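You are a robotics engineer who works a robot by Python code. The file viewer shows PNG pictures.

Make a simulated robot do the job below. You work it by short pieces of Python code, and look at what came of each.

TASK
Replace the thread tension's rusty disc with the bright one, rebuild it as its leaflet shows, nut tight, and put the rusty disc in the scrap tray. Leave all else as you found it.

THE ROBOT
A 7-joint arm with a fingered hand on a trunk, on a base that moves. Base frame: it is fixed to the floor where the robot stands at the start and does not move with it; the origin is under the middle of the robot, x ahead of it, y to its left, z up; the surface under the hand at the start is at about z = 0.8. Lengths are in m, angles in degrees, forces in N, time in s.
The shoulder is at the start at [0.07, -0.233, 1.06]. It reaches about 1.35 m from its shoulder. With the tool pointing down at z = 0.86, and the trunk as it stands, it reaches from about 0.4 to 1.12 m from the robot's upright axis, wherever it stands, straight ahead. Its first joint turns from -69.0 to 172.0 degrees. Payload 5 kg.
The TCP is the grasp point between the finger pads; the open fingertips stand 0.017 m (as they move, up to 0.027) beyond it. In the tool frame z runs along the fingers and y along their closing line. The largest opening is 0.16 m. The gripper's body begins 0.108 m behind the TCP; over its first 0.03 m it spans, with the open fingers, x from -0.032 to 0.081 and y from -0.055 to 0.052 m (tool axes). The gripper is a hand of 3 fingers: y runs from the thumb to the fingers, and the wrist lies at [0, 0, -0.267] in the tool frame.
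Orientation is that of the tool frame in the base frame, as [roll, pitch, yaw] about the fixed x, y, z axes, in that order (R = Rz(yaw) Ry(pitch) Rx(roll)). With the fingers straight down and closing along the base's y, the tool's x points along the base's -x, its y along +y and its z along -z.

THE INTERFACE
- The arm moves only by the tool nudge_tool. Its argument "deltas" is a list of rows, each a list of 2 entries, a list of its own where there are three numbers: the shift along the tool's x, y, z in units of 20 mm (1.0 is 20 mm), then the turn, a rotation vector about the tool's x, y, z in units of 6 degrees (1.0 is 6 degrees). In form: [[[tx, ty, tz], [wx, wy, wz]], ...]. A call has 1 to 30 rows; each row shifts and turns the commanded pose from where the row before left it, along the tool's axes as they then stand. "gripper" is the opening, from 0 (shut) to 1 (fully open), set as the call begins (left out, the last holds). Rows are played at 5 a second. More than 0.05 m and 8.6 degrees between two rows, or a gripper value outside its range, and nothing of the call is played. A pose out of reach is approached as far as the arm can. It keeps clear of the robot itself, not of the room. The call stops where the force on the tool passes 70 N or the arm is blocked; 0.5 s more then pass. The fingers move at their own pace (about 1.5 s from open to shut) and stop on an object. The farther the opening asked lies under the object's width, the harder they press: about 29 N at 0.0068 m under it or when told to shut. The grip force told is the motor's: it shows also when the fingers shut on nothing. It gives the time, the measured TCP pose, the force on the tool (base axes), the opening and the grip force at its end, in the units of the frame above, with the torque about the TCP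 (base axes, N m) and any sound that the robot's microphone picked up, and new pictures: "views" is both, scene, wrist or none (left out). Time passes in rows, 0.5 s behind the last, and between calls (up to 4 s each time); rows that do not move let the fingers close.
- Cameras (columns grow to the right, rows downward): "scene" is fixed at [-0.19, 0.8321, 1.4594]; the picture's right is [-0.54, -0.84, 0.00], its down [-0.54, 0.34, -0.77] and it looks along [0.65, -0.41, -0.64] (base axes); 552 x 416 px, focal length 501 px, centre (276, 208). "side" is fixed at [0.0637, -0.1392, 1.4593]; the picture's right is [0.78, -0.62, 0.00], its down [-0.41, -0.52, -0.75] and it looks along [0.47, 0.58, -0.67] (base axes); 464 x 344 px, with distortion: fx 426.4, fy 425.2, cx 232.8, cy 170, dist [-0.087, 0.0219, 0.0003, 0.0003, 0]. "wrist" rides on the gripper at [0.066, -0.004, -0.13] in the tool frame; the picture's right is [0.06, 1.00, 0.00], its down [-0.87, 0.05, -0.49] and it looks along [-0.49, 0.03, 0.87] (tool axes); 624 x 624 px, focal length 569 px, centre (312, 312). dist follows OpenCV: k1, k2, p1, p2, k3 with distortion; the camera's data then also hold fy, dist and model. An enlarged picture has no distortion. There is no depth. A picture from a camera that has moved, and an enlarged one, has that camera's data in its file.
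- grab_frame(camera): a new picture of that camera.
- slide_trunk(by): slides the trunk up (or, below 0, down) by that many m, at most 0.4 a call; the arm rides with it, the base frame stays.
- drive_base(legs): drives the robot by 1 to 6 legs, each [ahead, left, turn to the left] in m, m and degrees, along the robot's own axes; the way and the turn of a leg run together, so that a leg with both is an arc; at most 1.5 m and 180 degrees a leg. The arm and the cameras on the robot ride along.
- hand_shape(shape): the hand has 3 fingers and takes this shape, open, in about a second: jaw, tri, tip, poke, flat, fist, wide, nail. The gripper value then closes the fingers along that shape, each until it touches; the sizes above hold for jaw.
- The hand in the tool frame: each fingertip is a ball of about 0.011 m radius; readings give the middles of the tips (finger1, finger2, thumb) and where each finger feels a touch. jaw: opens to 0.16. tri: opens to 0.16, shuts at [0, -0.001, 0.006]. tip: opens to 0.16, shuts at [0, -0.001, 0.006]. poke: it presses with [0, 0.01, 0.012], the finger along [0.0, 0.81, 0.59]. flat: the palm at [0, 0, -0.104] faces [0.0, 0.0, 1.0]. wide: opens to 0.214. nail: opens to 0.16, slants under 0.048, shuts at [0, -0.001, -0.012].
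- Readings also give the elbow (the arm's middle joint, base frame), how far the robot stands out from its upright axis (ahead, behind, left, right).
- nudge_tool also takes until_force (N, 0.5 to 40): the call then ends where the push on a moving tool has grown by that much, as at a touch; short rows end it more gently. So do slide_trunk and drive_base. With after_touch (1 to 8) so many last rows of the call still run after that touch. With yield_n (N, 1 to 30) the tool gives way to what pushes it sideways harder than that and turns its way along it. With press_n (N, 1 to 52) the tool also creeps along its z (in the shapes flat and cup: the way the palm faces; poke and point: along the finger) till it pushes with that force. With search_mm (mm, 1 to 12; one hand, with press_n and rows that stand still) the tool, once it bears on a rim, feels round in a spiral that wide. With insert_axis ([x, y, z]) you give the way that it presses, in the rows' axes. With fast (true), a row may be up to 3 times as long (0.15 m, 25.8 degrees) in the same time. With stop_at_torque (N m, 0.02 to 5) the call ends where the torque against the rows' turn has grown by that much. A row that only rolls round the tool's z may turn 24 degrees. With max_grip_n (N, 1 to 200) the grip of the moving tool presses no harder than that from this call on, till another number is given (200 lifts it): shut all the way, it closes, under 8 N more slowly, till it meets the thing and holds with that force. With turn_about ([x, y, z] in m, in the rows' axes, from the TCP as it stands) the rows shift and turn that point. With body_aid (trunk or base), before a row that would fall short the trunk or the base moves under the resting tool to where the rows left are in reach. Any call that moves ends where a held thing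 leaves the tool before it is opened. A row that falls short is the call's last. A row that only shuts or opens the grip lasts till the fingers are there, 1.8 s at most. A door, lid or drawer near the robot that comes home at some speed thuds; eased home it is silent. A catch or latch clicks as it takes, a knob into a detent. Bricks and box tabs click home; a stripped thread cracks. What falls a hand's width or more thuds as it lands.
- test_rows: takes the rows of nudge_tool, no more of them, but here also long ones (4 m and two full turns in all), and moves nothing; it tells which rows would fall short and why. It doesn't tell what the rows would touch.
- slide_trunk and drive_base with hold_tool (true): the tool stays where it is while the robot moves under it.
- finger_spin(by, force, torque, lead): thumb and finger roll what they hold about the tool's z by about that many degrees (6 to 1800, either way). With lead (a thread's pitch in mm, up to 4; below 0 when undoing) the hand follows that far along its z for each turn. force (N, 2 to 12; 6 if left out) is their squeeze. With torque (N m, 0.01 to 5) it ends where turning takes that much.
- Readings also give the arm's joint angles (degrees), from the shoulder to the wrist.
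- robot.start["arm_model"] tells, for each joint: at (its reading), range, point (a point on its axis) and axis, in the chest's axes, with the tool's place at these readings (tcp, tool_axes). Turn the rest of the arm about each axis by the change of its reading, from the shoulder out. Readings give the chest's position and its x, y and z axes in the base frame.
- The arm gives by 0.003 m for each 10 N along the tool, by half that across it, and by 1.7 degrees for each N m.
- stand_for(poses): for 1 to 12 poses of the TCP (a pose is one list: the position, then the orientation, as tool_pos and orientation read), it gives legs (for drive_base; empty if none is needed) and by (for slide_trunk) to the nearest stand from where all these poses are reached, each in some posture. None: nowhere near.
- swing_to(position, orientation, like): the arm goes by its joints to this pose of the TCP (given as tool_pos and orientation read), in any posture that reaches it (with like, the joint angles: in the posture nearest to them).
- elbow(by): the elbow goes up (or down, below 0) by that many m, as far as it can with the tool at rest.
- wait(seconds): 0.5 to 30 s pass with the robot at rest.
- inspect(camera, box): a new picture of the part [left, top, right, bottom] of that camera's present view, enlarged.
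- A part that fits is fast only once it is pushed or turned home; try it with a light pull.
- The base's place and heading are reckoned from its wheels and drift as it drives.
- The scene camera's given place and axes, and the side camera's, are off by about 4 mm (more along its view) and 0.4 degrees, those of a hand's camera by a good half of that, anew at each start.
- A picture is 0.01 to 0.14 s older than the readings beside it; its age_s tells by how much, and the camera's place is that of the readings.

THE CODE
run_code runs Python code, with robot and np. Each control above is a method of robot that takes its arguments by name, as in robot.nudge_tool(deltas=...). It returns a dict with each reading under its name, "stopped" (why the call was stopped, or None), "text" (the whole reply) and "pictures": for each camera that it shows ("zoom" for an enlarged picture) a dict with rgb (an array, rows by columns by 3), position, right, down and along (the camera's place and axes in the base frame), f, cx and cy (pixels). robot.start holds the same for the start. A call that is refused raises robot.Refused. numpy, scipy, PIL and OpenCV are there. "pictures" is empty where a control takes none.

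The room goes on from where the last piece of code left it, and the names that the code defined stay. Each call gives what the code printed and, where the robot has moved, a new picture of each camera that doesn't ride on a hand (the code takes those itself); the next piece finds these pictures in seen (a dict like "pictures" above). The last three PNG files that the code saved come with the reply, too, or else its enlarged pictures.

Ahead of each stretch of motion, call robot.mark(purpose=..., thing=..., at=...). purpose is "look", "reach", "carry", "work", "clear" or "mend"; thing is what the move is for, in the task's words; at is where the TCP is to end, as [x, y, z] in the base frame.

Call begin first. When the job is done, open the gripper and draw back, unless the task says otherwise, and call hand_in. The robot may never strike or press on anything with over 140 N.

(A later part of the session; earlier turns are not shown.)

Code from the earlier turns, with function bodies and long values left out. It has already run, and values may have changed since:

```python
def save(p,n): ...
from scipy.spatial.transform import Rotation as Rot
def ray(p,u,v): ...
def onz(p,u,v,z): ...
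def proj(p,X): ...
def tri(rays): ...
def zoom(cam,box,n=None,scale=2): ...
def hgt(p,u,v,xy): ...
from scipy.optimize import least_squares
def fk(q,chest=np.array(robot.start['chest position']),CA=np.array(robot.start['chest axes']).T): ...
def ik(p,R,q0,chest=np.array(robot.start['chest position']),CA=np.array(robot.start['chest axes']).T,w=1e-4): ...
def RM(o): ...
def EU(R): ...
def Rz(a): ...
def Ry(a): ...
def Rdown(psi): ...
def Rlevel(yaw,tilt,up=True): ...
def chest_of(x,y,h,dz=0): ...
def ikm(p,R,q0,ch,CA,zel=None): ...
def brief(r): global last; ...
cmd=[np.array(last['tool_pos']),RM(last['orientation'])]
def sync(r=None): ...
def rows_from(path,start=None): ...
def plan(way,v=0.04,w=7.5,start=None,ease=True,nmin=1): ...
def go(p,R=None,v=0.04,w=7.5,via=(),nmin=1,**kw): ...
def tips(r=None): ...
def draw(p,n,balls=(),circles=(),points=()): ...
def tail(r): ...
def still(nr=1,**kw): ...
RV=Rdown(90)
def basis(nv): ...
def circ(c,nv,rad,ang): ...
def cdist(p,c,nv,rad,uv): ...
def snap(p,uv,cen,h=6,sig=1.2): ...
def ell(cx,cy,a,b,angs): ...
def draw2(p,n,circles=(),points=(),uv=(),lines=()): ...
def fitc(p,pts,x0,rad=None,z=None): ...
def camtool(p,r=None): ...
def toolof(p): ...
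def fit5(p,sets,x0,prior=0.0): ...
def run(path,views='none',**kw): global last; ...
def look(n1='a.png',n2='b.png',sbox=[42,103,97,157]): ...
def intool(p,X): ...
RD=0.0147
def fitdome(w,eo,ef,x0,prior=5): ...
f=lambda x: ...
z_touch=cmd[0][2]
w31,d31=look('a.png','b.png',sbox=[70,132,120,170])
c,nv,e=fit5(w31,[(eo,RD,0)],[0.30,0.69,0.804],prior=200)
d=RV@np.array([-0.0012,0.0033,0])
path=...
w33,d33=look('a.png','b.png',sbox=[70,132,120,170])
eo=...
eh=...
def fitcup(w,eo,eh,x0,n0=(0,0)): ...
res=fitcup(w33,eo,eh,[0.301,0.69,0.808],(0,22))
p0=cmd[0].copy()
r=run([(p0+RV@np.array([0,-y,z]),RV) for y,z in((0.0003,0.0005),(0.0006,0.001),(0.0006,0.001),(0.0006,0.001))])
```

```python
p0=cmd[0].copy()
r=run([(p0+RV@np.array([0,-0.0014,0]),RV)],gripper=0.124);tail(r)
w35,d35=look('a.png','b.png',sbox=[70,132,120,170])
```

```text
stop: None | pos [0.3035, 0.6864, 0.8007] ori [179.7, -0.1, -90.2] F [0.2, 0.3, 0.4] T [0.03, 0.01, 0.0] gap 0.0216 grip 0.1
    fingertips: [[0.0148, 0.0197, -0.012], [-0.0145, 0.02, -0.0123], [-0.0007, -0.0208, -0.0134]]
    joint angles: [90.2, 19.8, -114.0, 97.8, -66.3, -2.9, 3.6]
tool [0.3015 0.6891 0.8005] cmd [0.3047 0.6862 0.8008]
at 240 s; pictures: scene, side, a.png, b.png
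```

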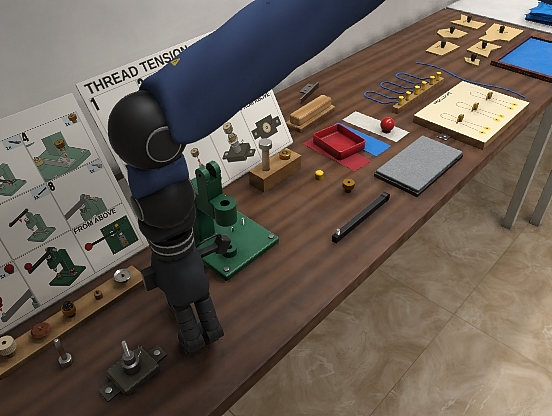

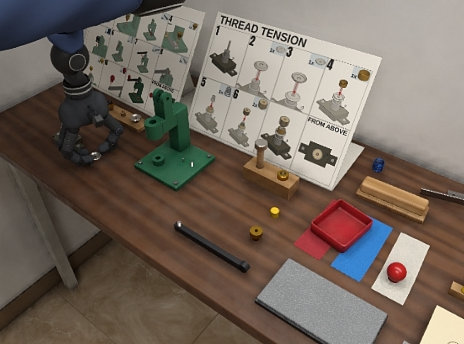

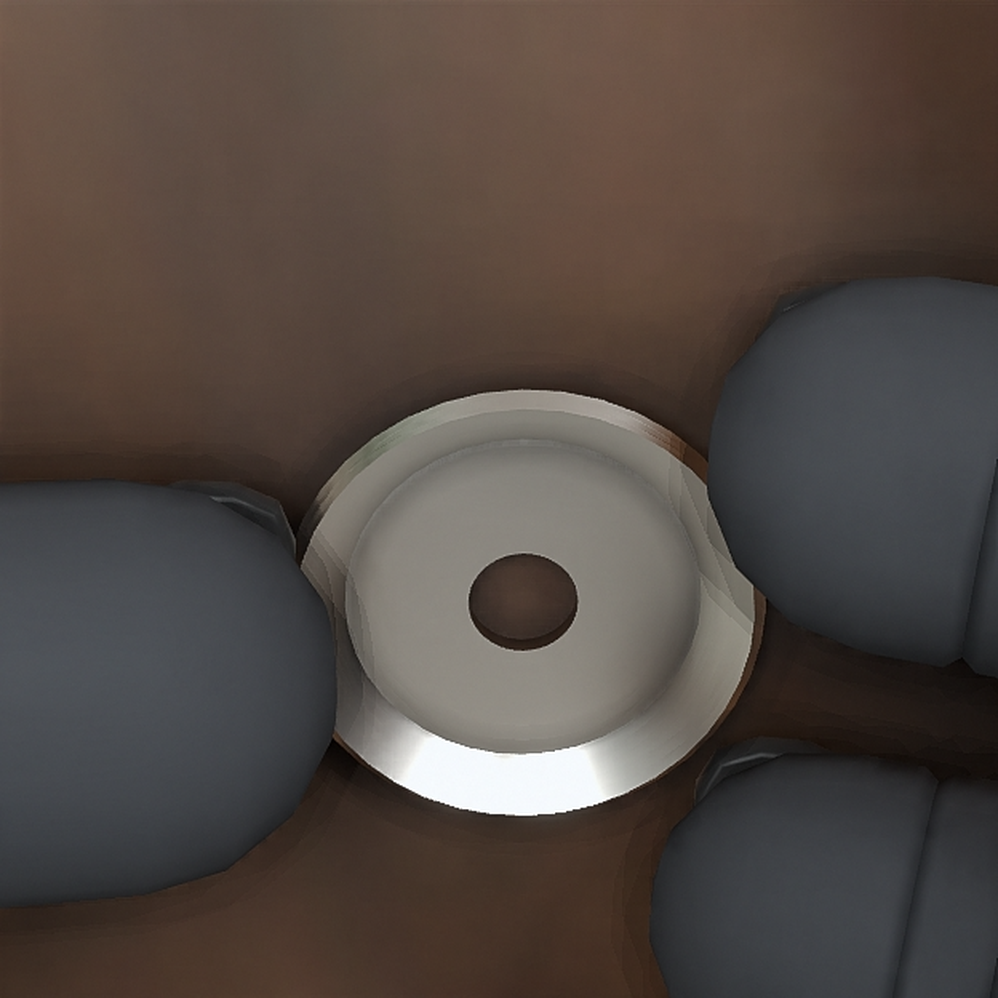

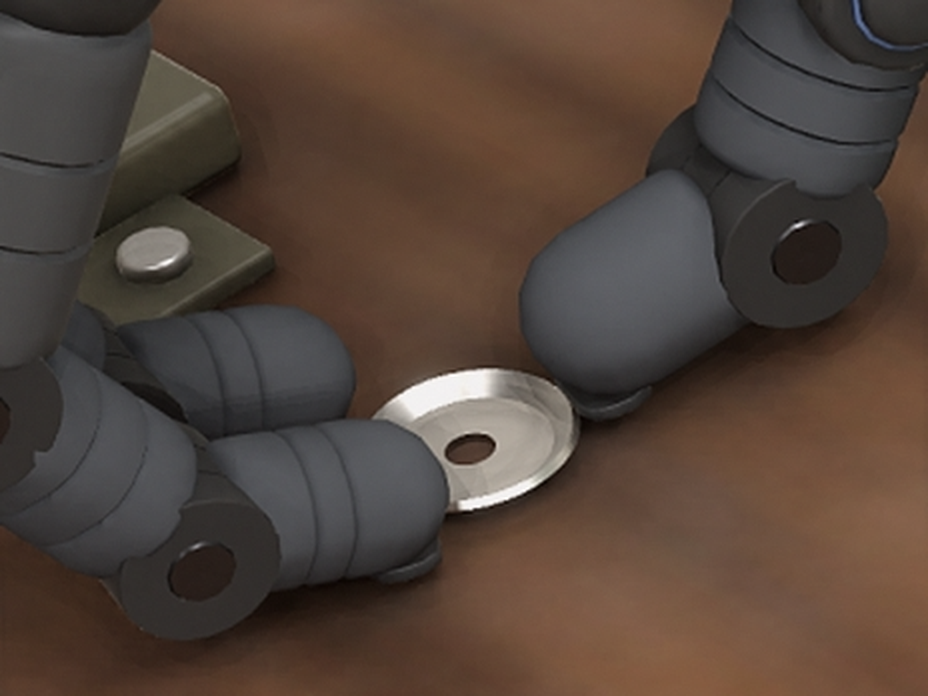

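```python
w36=zoom('wrist',[200,150,440,390],'c.png',scale=1.6)
robot.mark(purpose='mend',thing='bright disc (turn it over)',at=[0.304,0.686,0.80])
p0=cmd[0].copy();p0[2]=z_touch
def P(y,z,x=0): return (p0+RV@np.array([x,y,0])+[0,0,z],RV)
path=[P(0,0.003),P(0.0008,0.0055),P(0.0021,0.0055),P(0.0021,0.0035),P(0.0021,0.002),P(0.0021,0.0008),P(0.0015,0.0008),P(0.0008,0.0008),P(0.0001,0.0006),P(-0.0002,0.0002),P(-0.0004,-0.0001),P(-0.0004,-0.0001)]
r=run(path);tail(r)
w37,d37=look('a.png','b.png',sbox=[70,132,120,170])
```

```text
stop: None | pos [0.3021, 0.6873, 0.8] ori [179.7, -0.1, -90.2] F [0.6, 0.4, -0.4] T [-0.01, 0.0, 0.01] gap 0.0197 grip 0.1
    fingertips: [[0.014, 0.021, -0.0107], [-0.0155, 0.0214, -0.0111], [-0.0001, -0.0215, -0.0133]]
    joint angles: [90.1, 19.8, -114.0, 97.8, -66.4, -3.0, 3.5]
tool [0.301  0.6879 0.8006] cmd [0.3051 0.6862 0.8003]
at 243 s; pictures: scene, side, c.png, a.png, b.png
```

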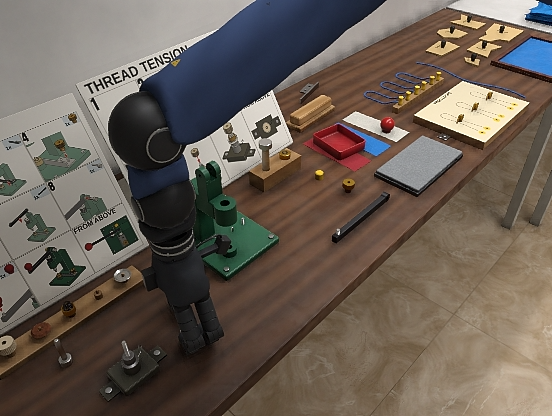

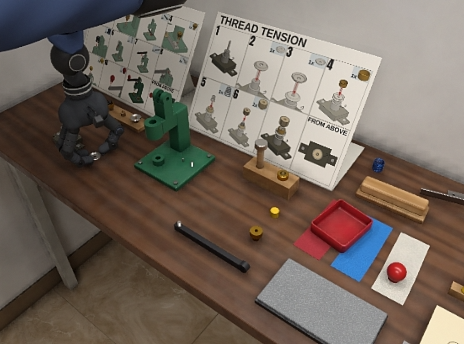

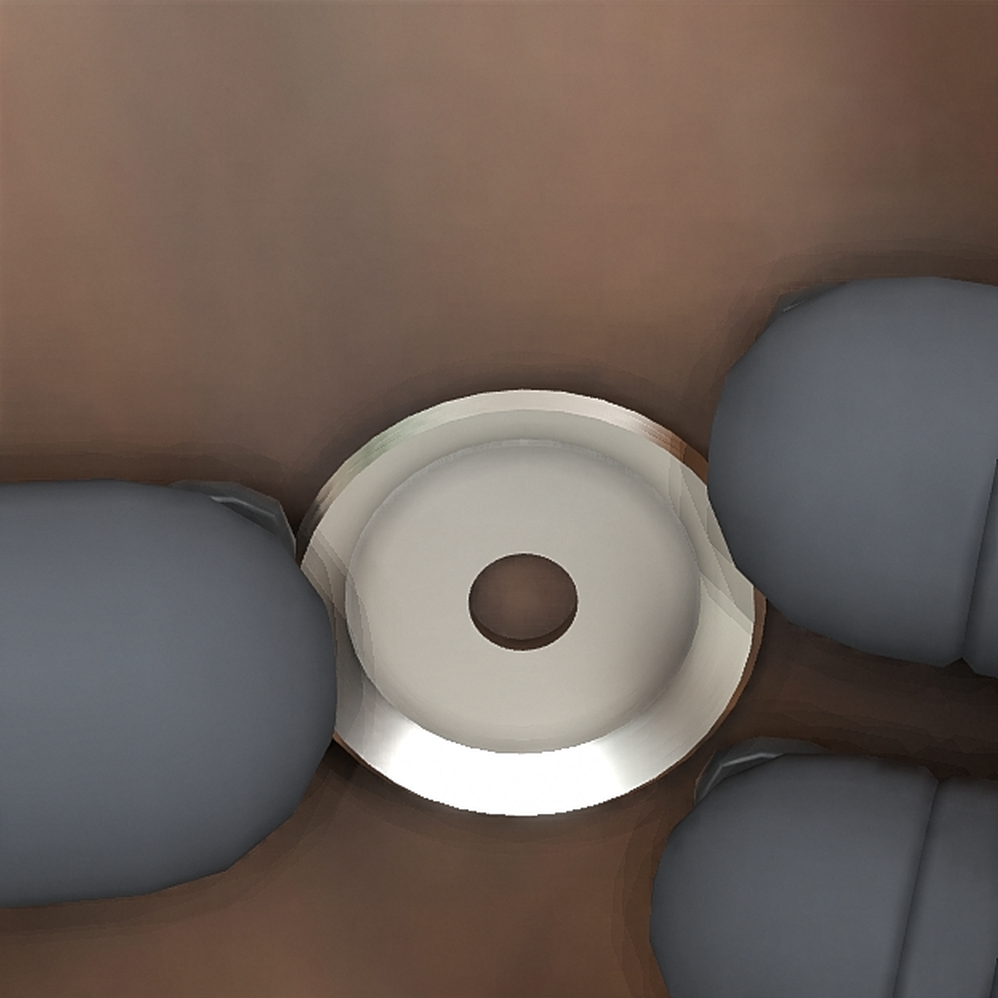

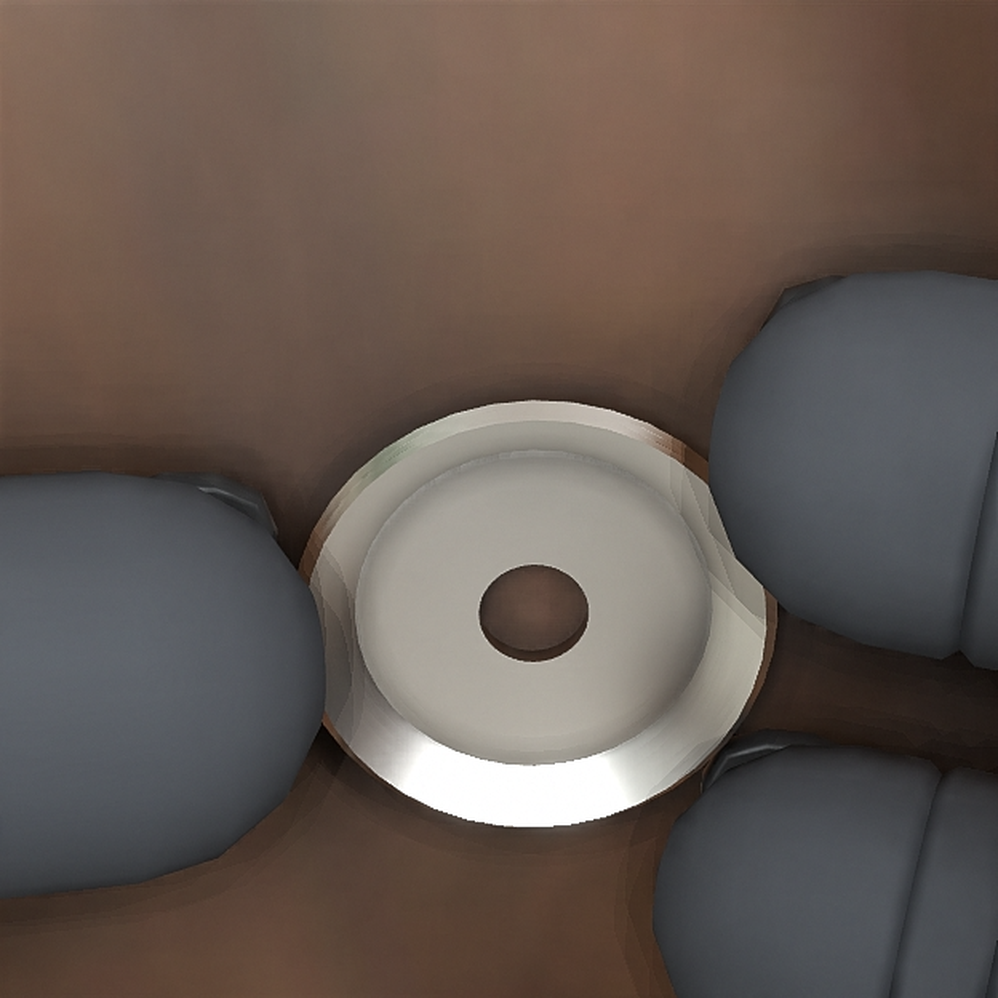

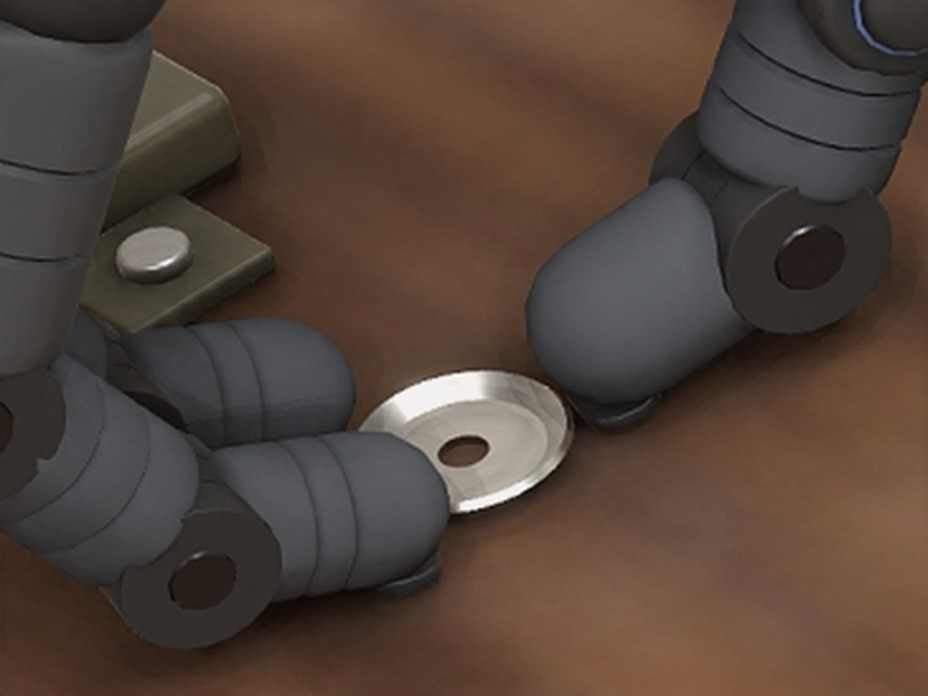

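```python
p0=cmd[0].copy();p0[2]=z_touch
path=[P(0,0.003),P(0.001,0.0052,-0.0003),P(0.0037,0.0052,-0.0009),P(0.0037,0.0042,-0.0009)]
r=run(path);tail(r)
w38,d38=look('a.png','b.png',sbox=[70,132,120,170])
```

```text
stop: None | pos [0.2979, 0.687, 0.8037] ori [179.7, -0.1, -90.2] F [0.0, 0.0, -0.1] T [0.03, 0.05, -0.03] gap 0.0197 grip 0.1
    fingertips: [[0.014, 0.021, -0.0107], [-0.0155, 0.0214, -0.0111], [-0.0001, -0.0215, -0.0133]]
    joint angles: [90.3, 19.9, -113.7, 98.3, -66.7, -3.0, 4.1]
tool [0.3001 0.6879 0.8035] cmd [0.3014 0.6871 0.8046]
at 244 s; pictures: scene, side, a.png, b.png
```

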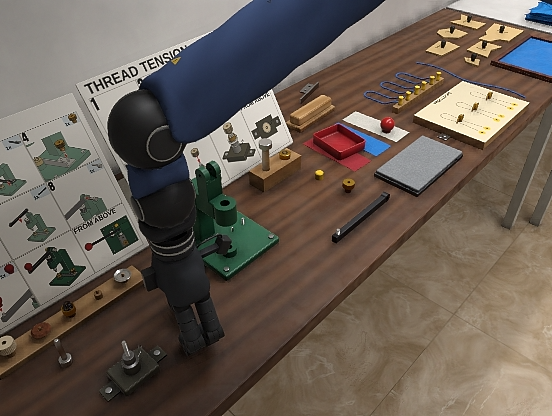

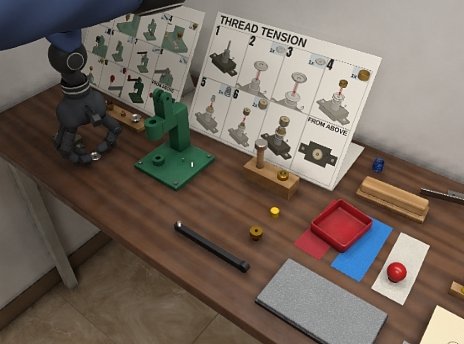

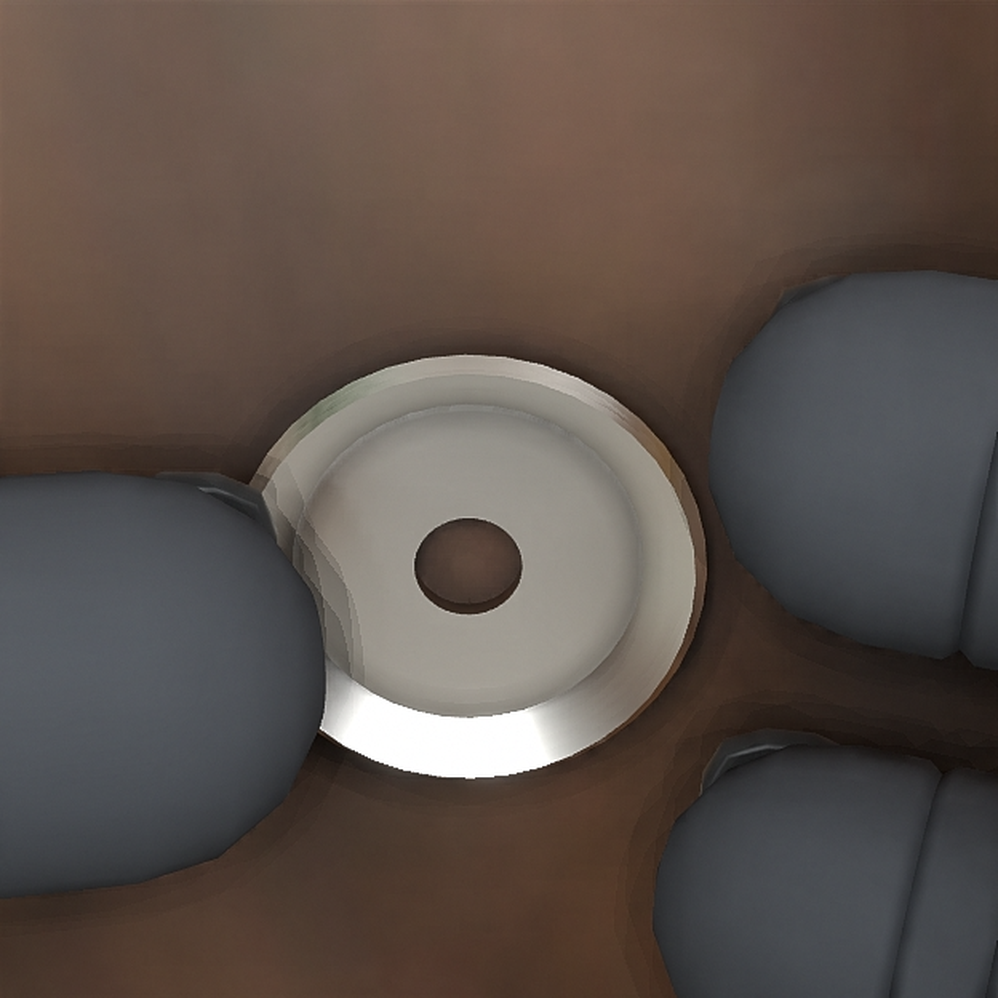

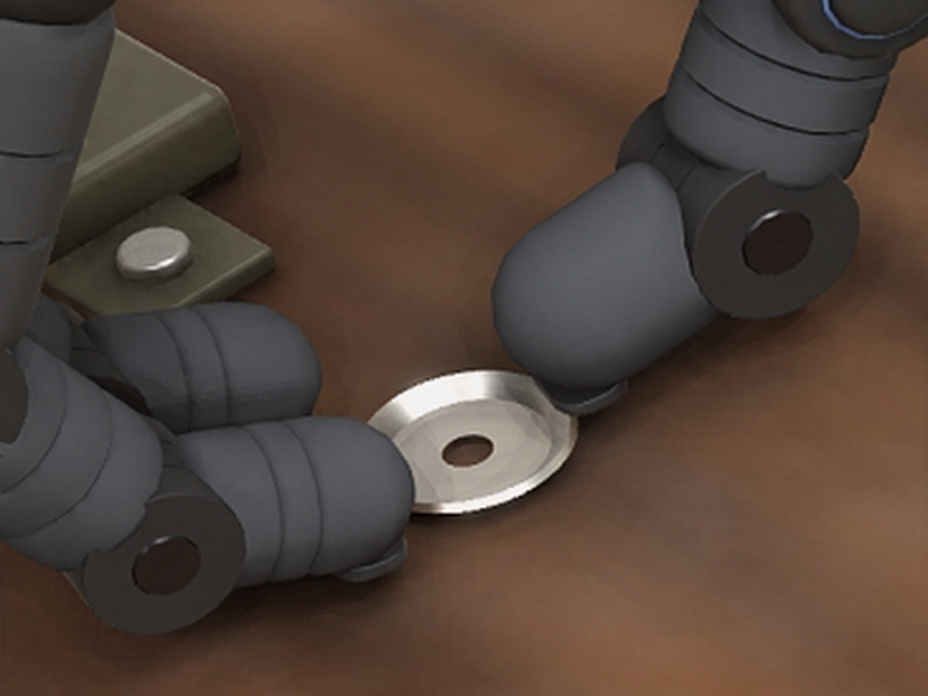

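```python
robot.mark(purpose='work',thing='bright disc (turn it over)',at=[0.304,0.687,0.801])
p0=cmd[0].copy();p0[2]=z_touch
path=[P(0,0.0032),P(-0.0002,0.0022),P(-0.0004,0.0014),P(-0.001,0.0014),P(-0.0017,0.0013),P(-0.0022,0.001),P(-0.0025,0.0006),P(-0.0027,0.0003),P(-0.0027,0.0003)]
r=run(path);tail(r)
w39,d39=look('a.png','b.png',sbox=[70,132,120,170])
```

```text
stop: None | pos [0.3022, 0.6878, 0.7999] ori [179.7, -0.1, -90.2] F [0.1, -0.2, -0.9] T [-0.01, 0.01, -0.01] gap 0.0197 grip 0.0
    fingertips: [[0.014, 0.021, -0.0107], [-0.0155, 0.0214, -0.0111], [-0.0001, -0.0215, -0.0133]]
    joint angles: [90.0, 19.8, -113.8, 97.8, -66.5, -3.1, 3.6]
tool [0.3016 0.6885 0.8001] cmd [0.3041 0.6871 0.8007]
at 247 s; pictures: scene, side, a.png, b.png
```

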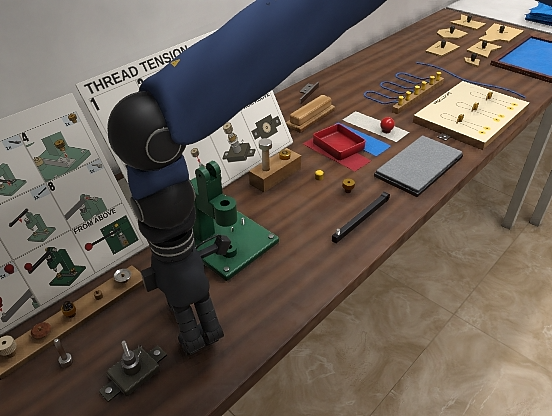

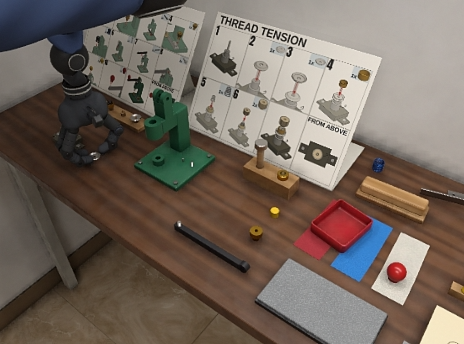

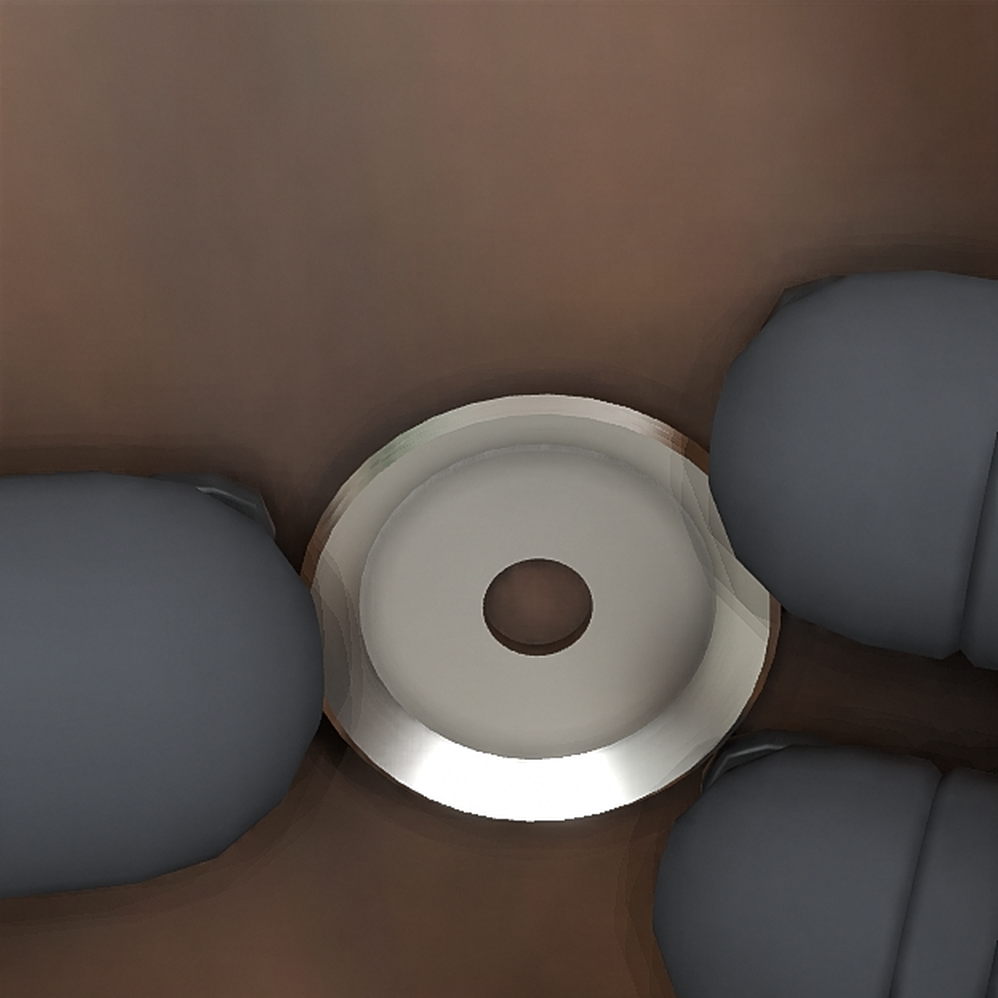

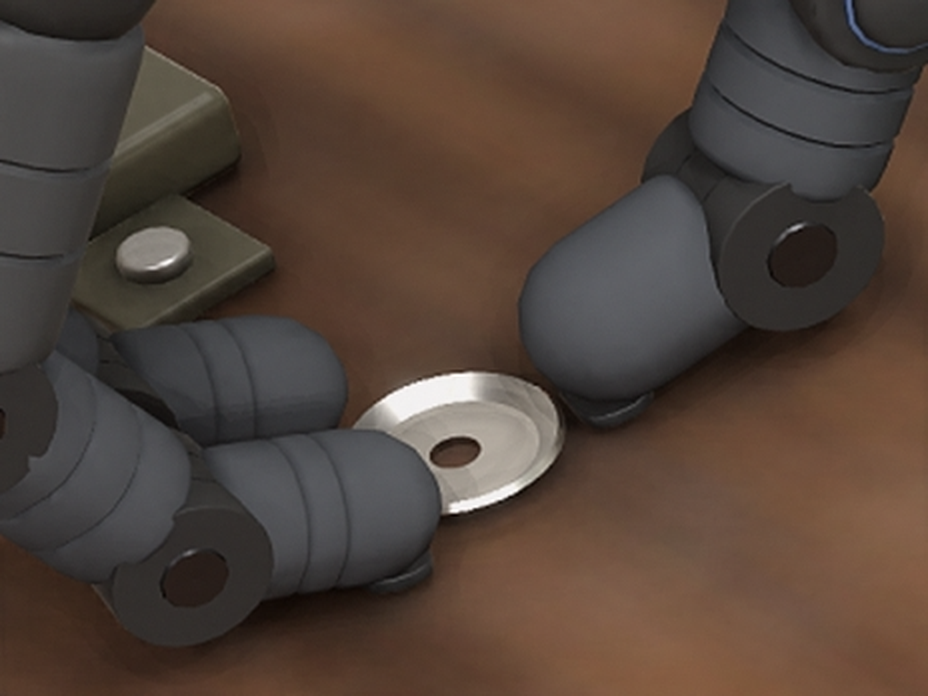

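```python
robot.mark(purpose='mend',thing='bright disc (turn it over)',at=[0.2985,0.687,0.804])
p0=cmd[0].copy();p0[2]=z_touch
path=[P(0.0008,0.002),P(0.002,0.005),P(0.0055,0.005,-0.0003),P(0.0055,0.0042,-0.0003)]
r=run(path,gripper=0.15);tail(r)
w40,d40=look('a.png','b.png',sbox=[70,132,120,170])
```

```text
stop: None | pos [0.2965, 0.6877, 0.8038] ori [179.7, -0.1, -90.2] F [0.1, -0.2, 0.0] T [-0.03, 0.01, 0.02] gap 0.0226 grip 0.1
    fingertips: [[0.0152, 0.0219, -0.0114], [-0.0143, 0.0219, -0.0112], [-0.0005, -0.0241, -0.0128]]
    joint angles: [90.2, 19.9, -113.6, 98.7, -66.8, -3.2, 4.3]
tool [0.2957 0.689  0.8049] cmd [0.2986 0.6874 0.8046]
at 248 s; pictures: scene, side, a.png, b.png
```

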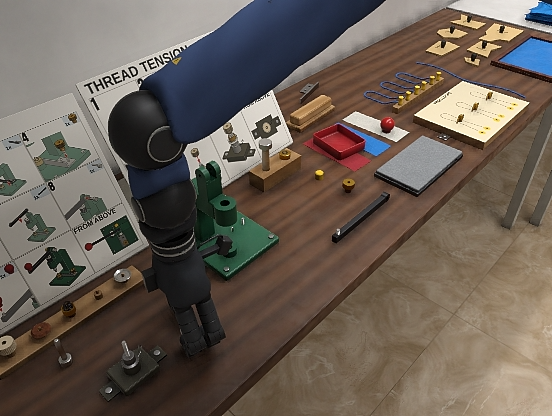

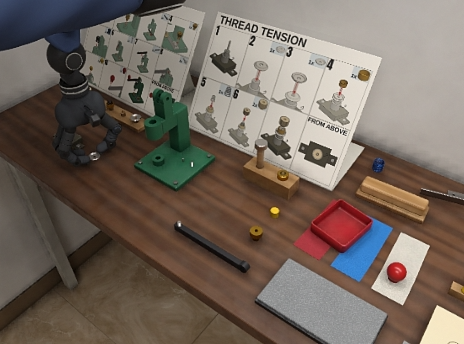

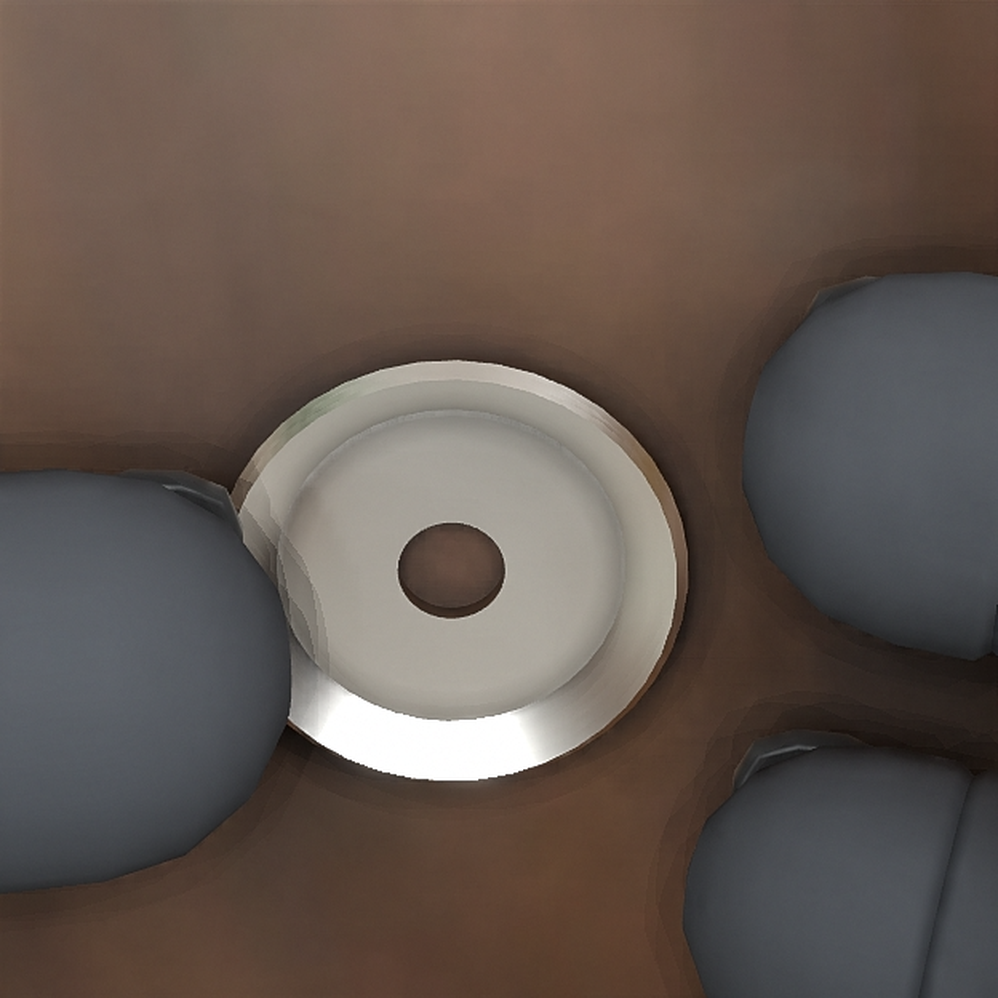

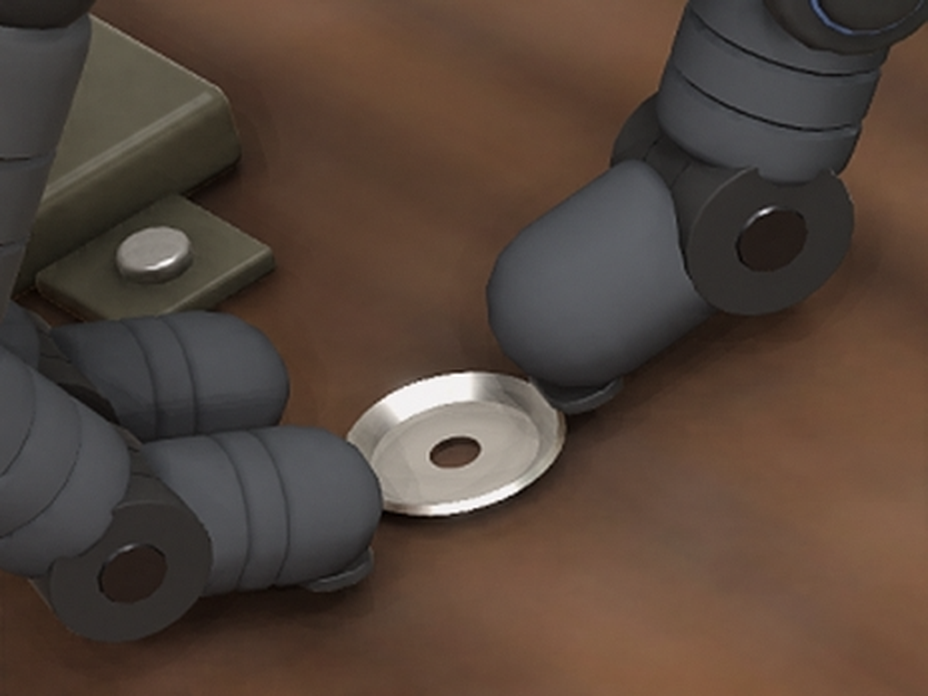

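```python
robot.mark(purpose='work',thing='bright disc (turn it over)',at=[0.30,0.687,0.801])
p0=cmd[0].copy();p0[2]=z_touch;p0=p0+RV@np.array([0,0.0007,0])
path=[P(0,0.0038),P(0,0.0027),P(-0.0003,0.0019),P(-0.0009,0.0016),P(-0.0016,0.0014),P(-0.0019,0.0013),P(-0.0019,0.0013)]
r=run(path);tail(r)
w41,d41=look('a.png','b.png',sbox=[70,132,120,170])
```

```text
stop: None | pos [0.2966, 0.688, 0.8025] ori [179.7, -0.1, -90.2] F [0.6, 0.0, 1.0] T [0.04, -0.02, 0.02] gap 0.0231 grip 0.0
    fingertips: [[0.0152, 0.0219, -0.0114], [-0.0143, 0.0219, -0.0112], [-0.0005, -0.0241, -0.0128]]
    touch: [-, -, [-0.0019, -0.017, -0.0017]]
    joint angles: [90.0, 19.9, -113.6, 98.4, -66.7, -3.3, 4.1]
tool [0.2981 0.6895 0.8014] cmd [0.2998 0.6874 0.8017]
at 249 s; pictures: scene, side, a.png, b.png
```

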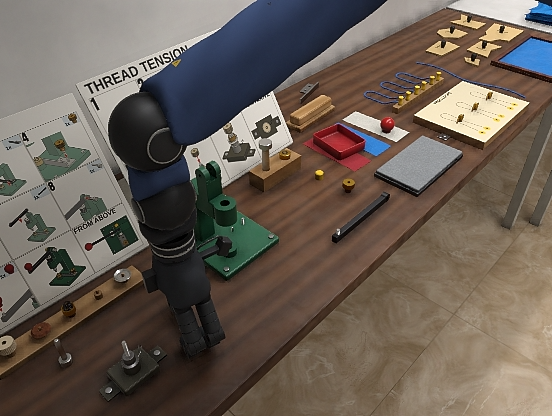

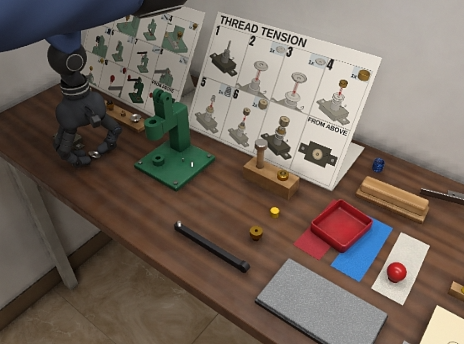

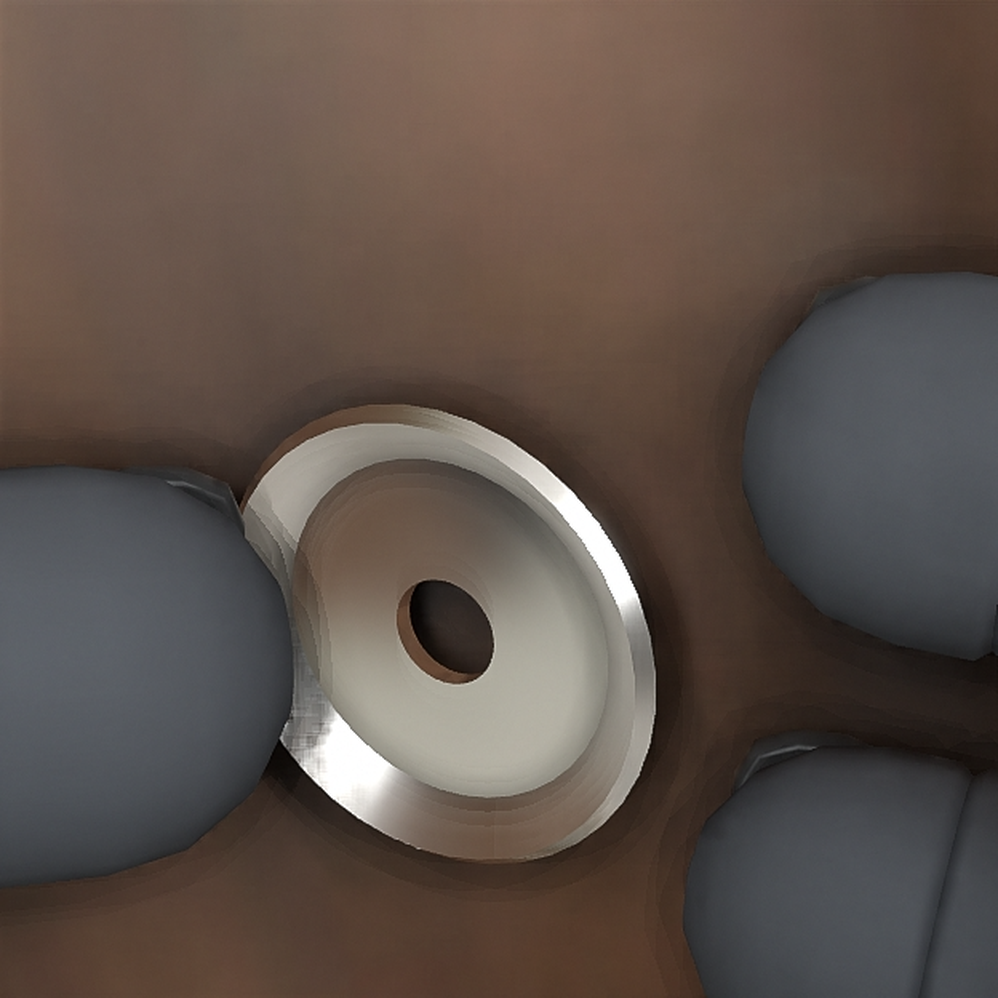

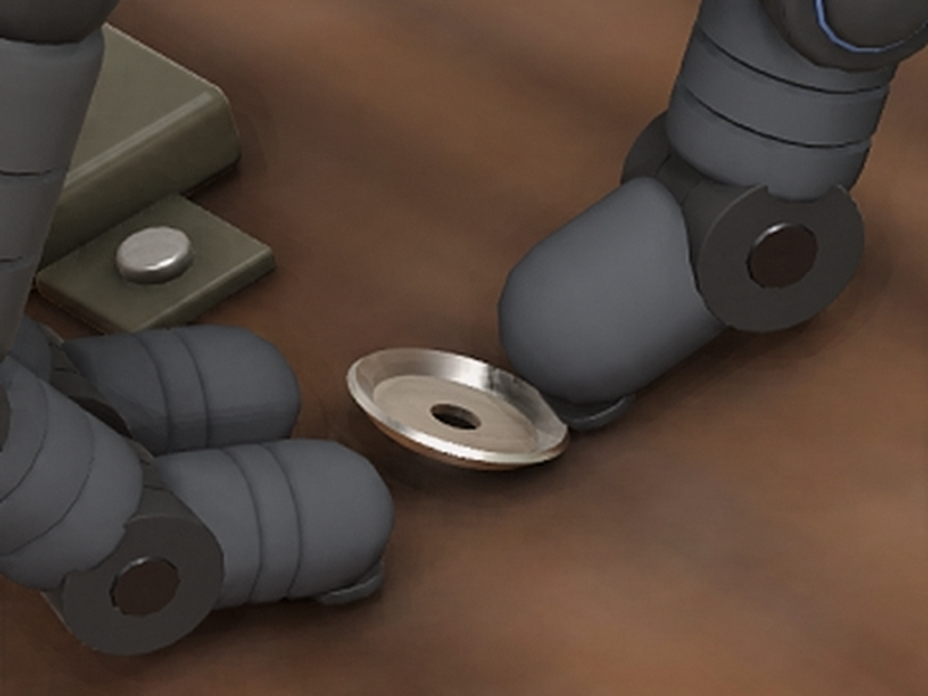

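```python
print(cmd)
look('a.png','b.png',[70,132,120,170])
```

```text
[array([0.2998, 0.6874, 0.8017]), array([[-2.22044605e-16, -1.00000000e+00,  0.00000000e+00],
       [-1.00000000e+00,  2.22044605e-16,  0.00000000e+00],
       [ 0.00000000e+00,  0.00000000e+00, -1.00000000e+00]])]
tool [0.2981 0.6895 0.8014] cmd [0.2998 0.6874 0.8017]
at 249 s; pictures: a.png, b.png
```

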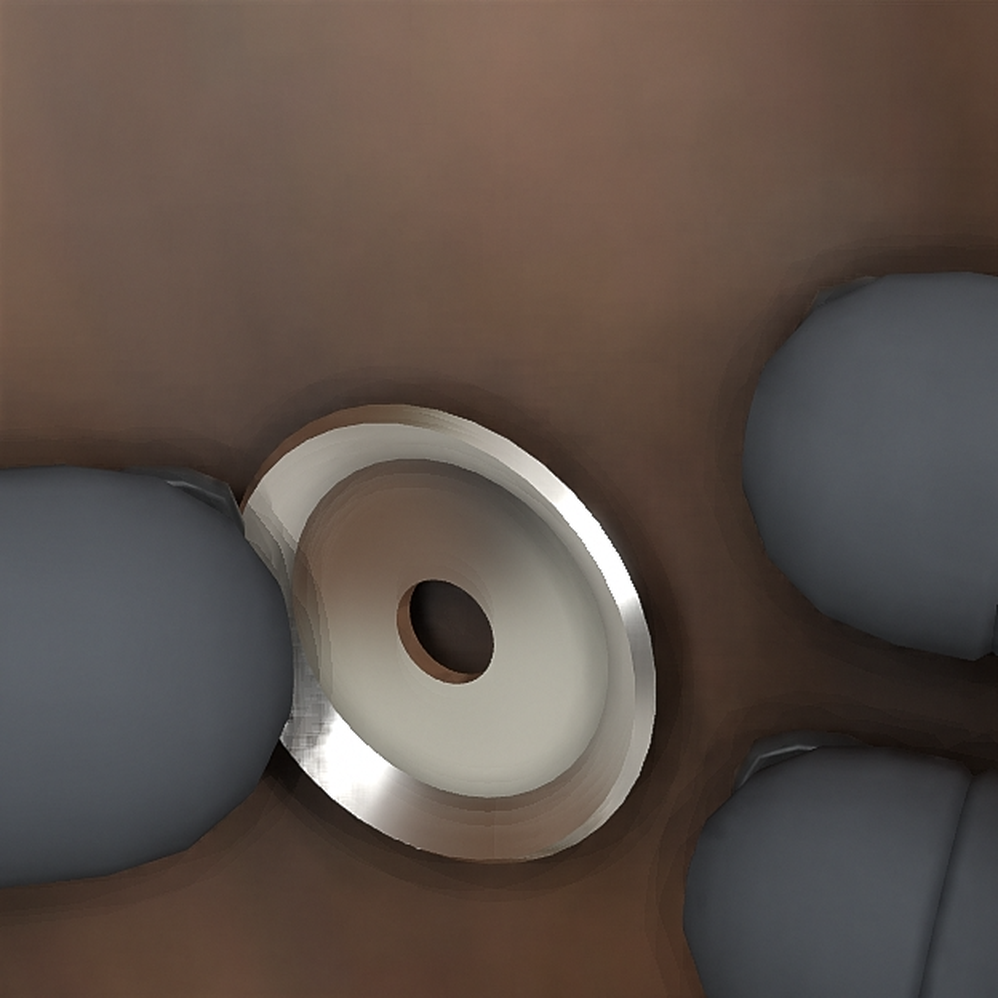

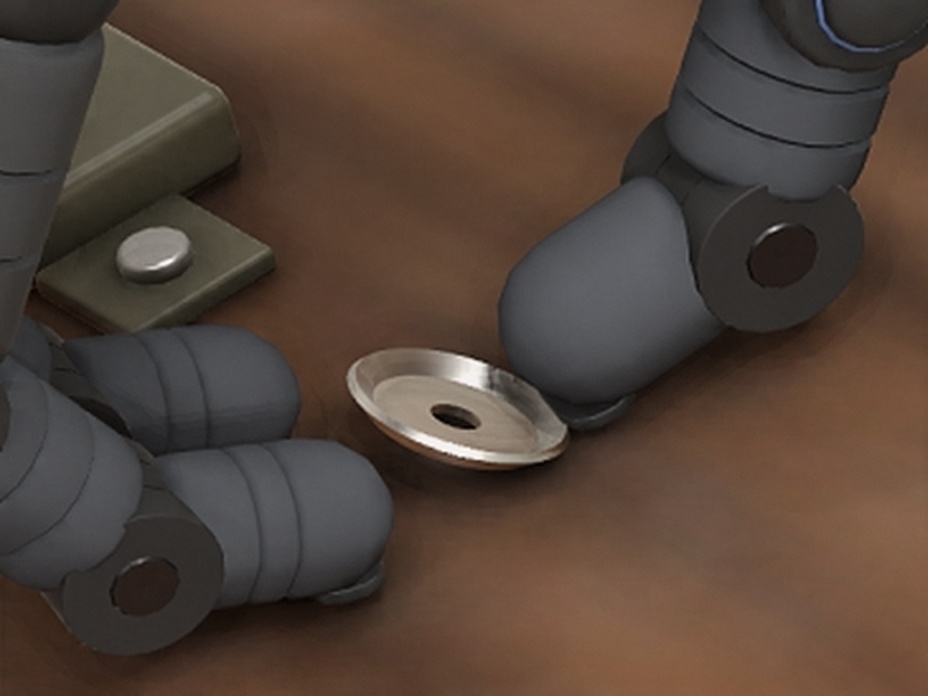

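```python
robot.mark(purpose="work",thing="bright disc (tip it over, dome up)",at=[0.300,0.687,0.8007])
r=go(*P(-0.0020,0.0003),v=0.0005)
print(r['text'][-700:])
look('a.png','b.png',[70,132,120,170]);
```

```text
stop: None | pos [0.2966, 0.6868, 0.8014] ori [179.7, -0.1, -90.2] F [1.1, -1.0, 0.7] T [0.0, 0.0, 0.01] gap 0.0231 grip 0.0
ool_pos: [0.2966, 0.6868, 0.8014]
orientation: [179.7, -0.1, -90.2]
ft_force: [1.1, -1.0, 0.7]
wrist_torque: [0.0, 0.0, 0.01]
finger_gap: 0.0231
gripper_force: 0.0
shape: nail
fingertips: [[0.0152, 0.0219, -0.0114], [-0.0143, 0.0219, -0.0112], [-0.0005, -0.0241, -0.0128]]
joint angles: [89.9, 19.8, -113.7, 98.3, -66.7, -3.3, 4.0]
elbow: [0.2936, 0.2986, 1.3376]
joints allow a turn about the tool's z of: [170.0, -190.0]
trunk travel left (down, up): [-0.742, 0.198]
robot x, y, heading: [-0.3965, 0.5087, 15.6]
stands out: [0.807, 0.28, 0.28, 0.483]
chest position: [-0.3896, 0.5063, 1.352]
chest axes: [[0.9615, 0.2746, -0.0051], [-0.2746, 0.9616, 0.0026], [0.0056, -0.0011, 1.0]]
stops so far: 1
tool [0.298  0.6885 0.8004] cmd [0.2999 0.6874 0.8007]
at 250 s; pictures: scene, side, a.png, b.png
```

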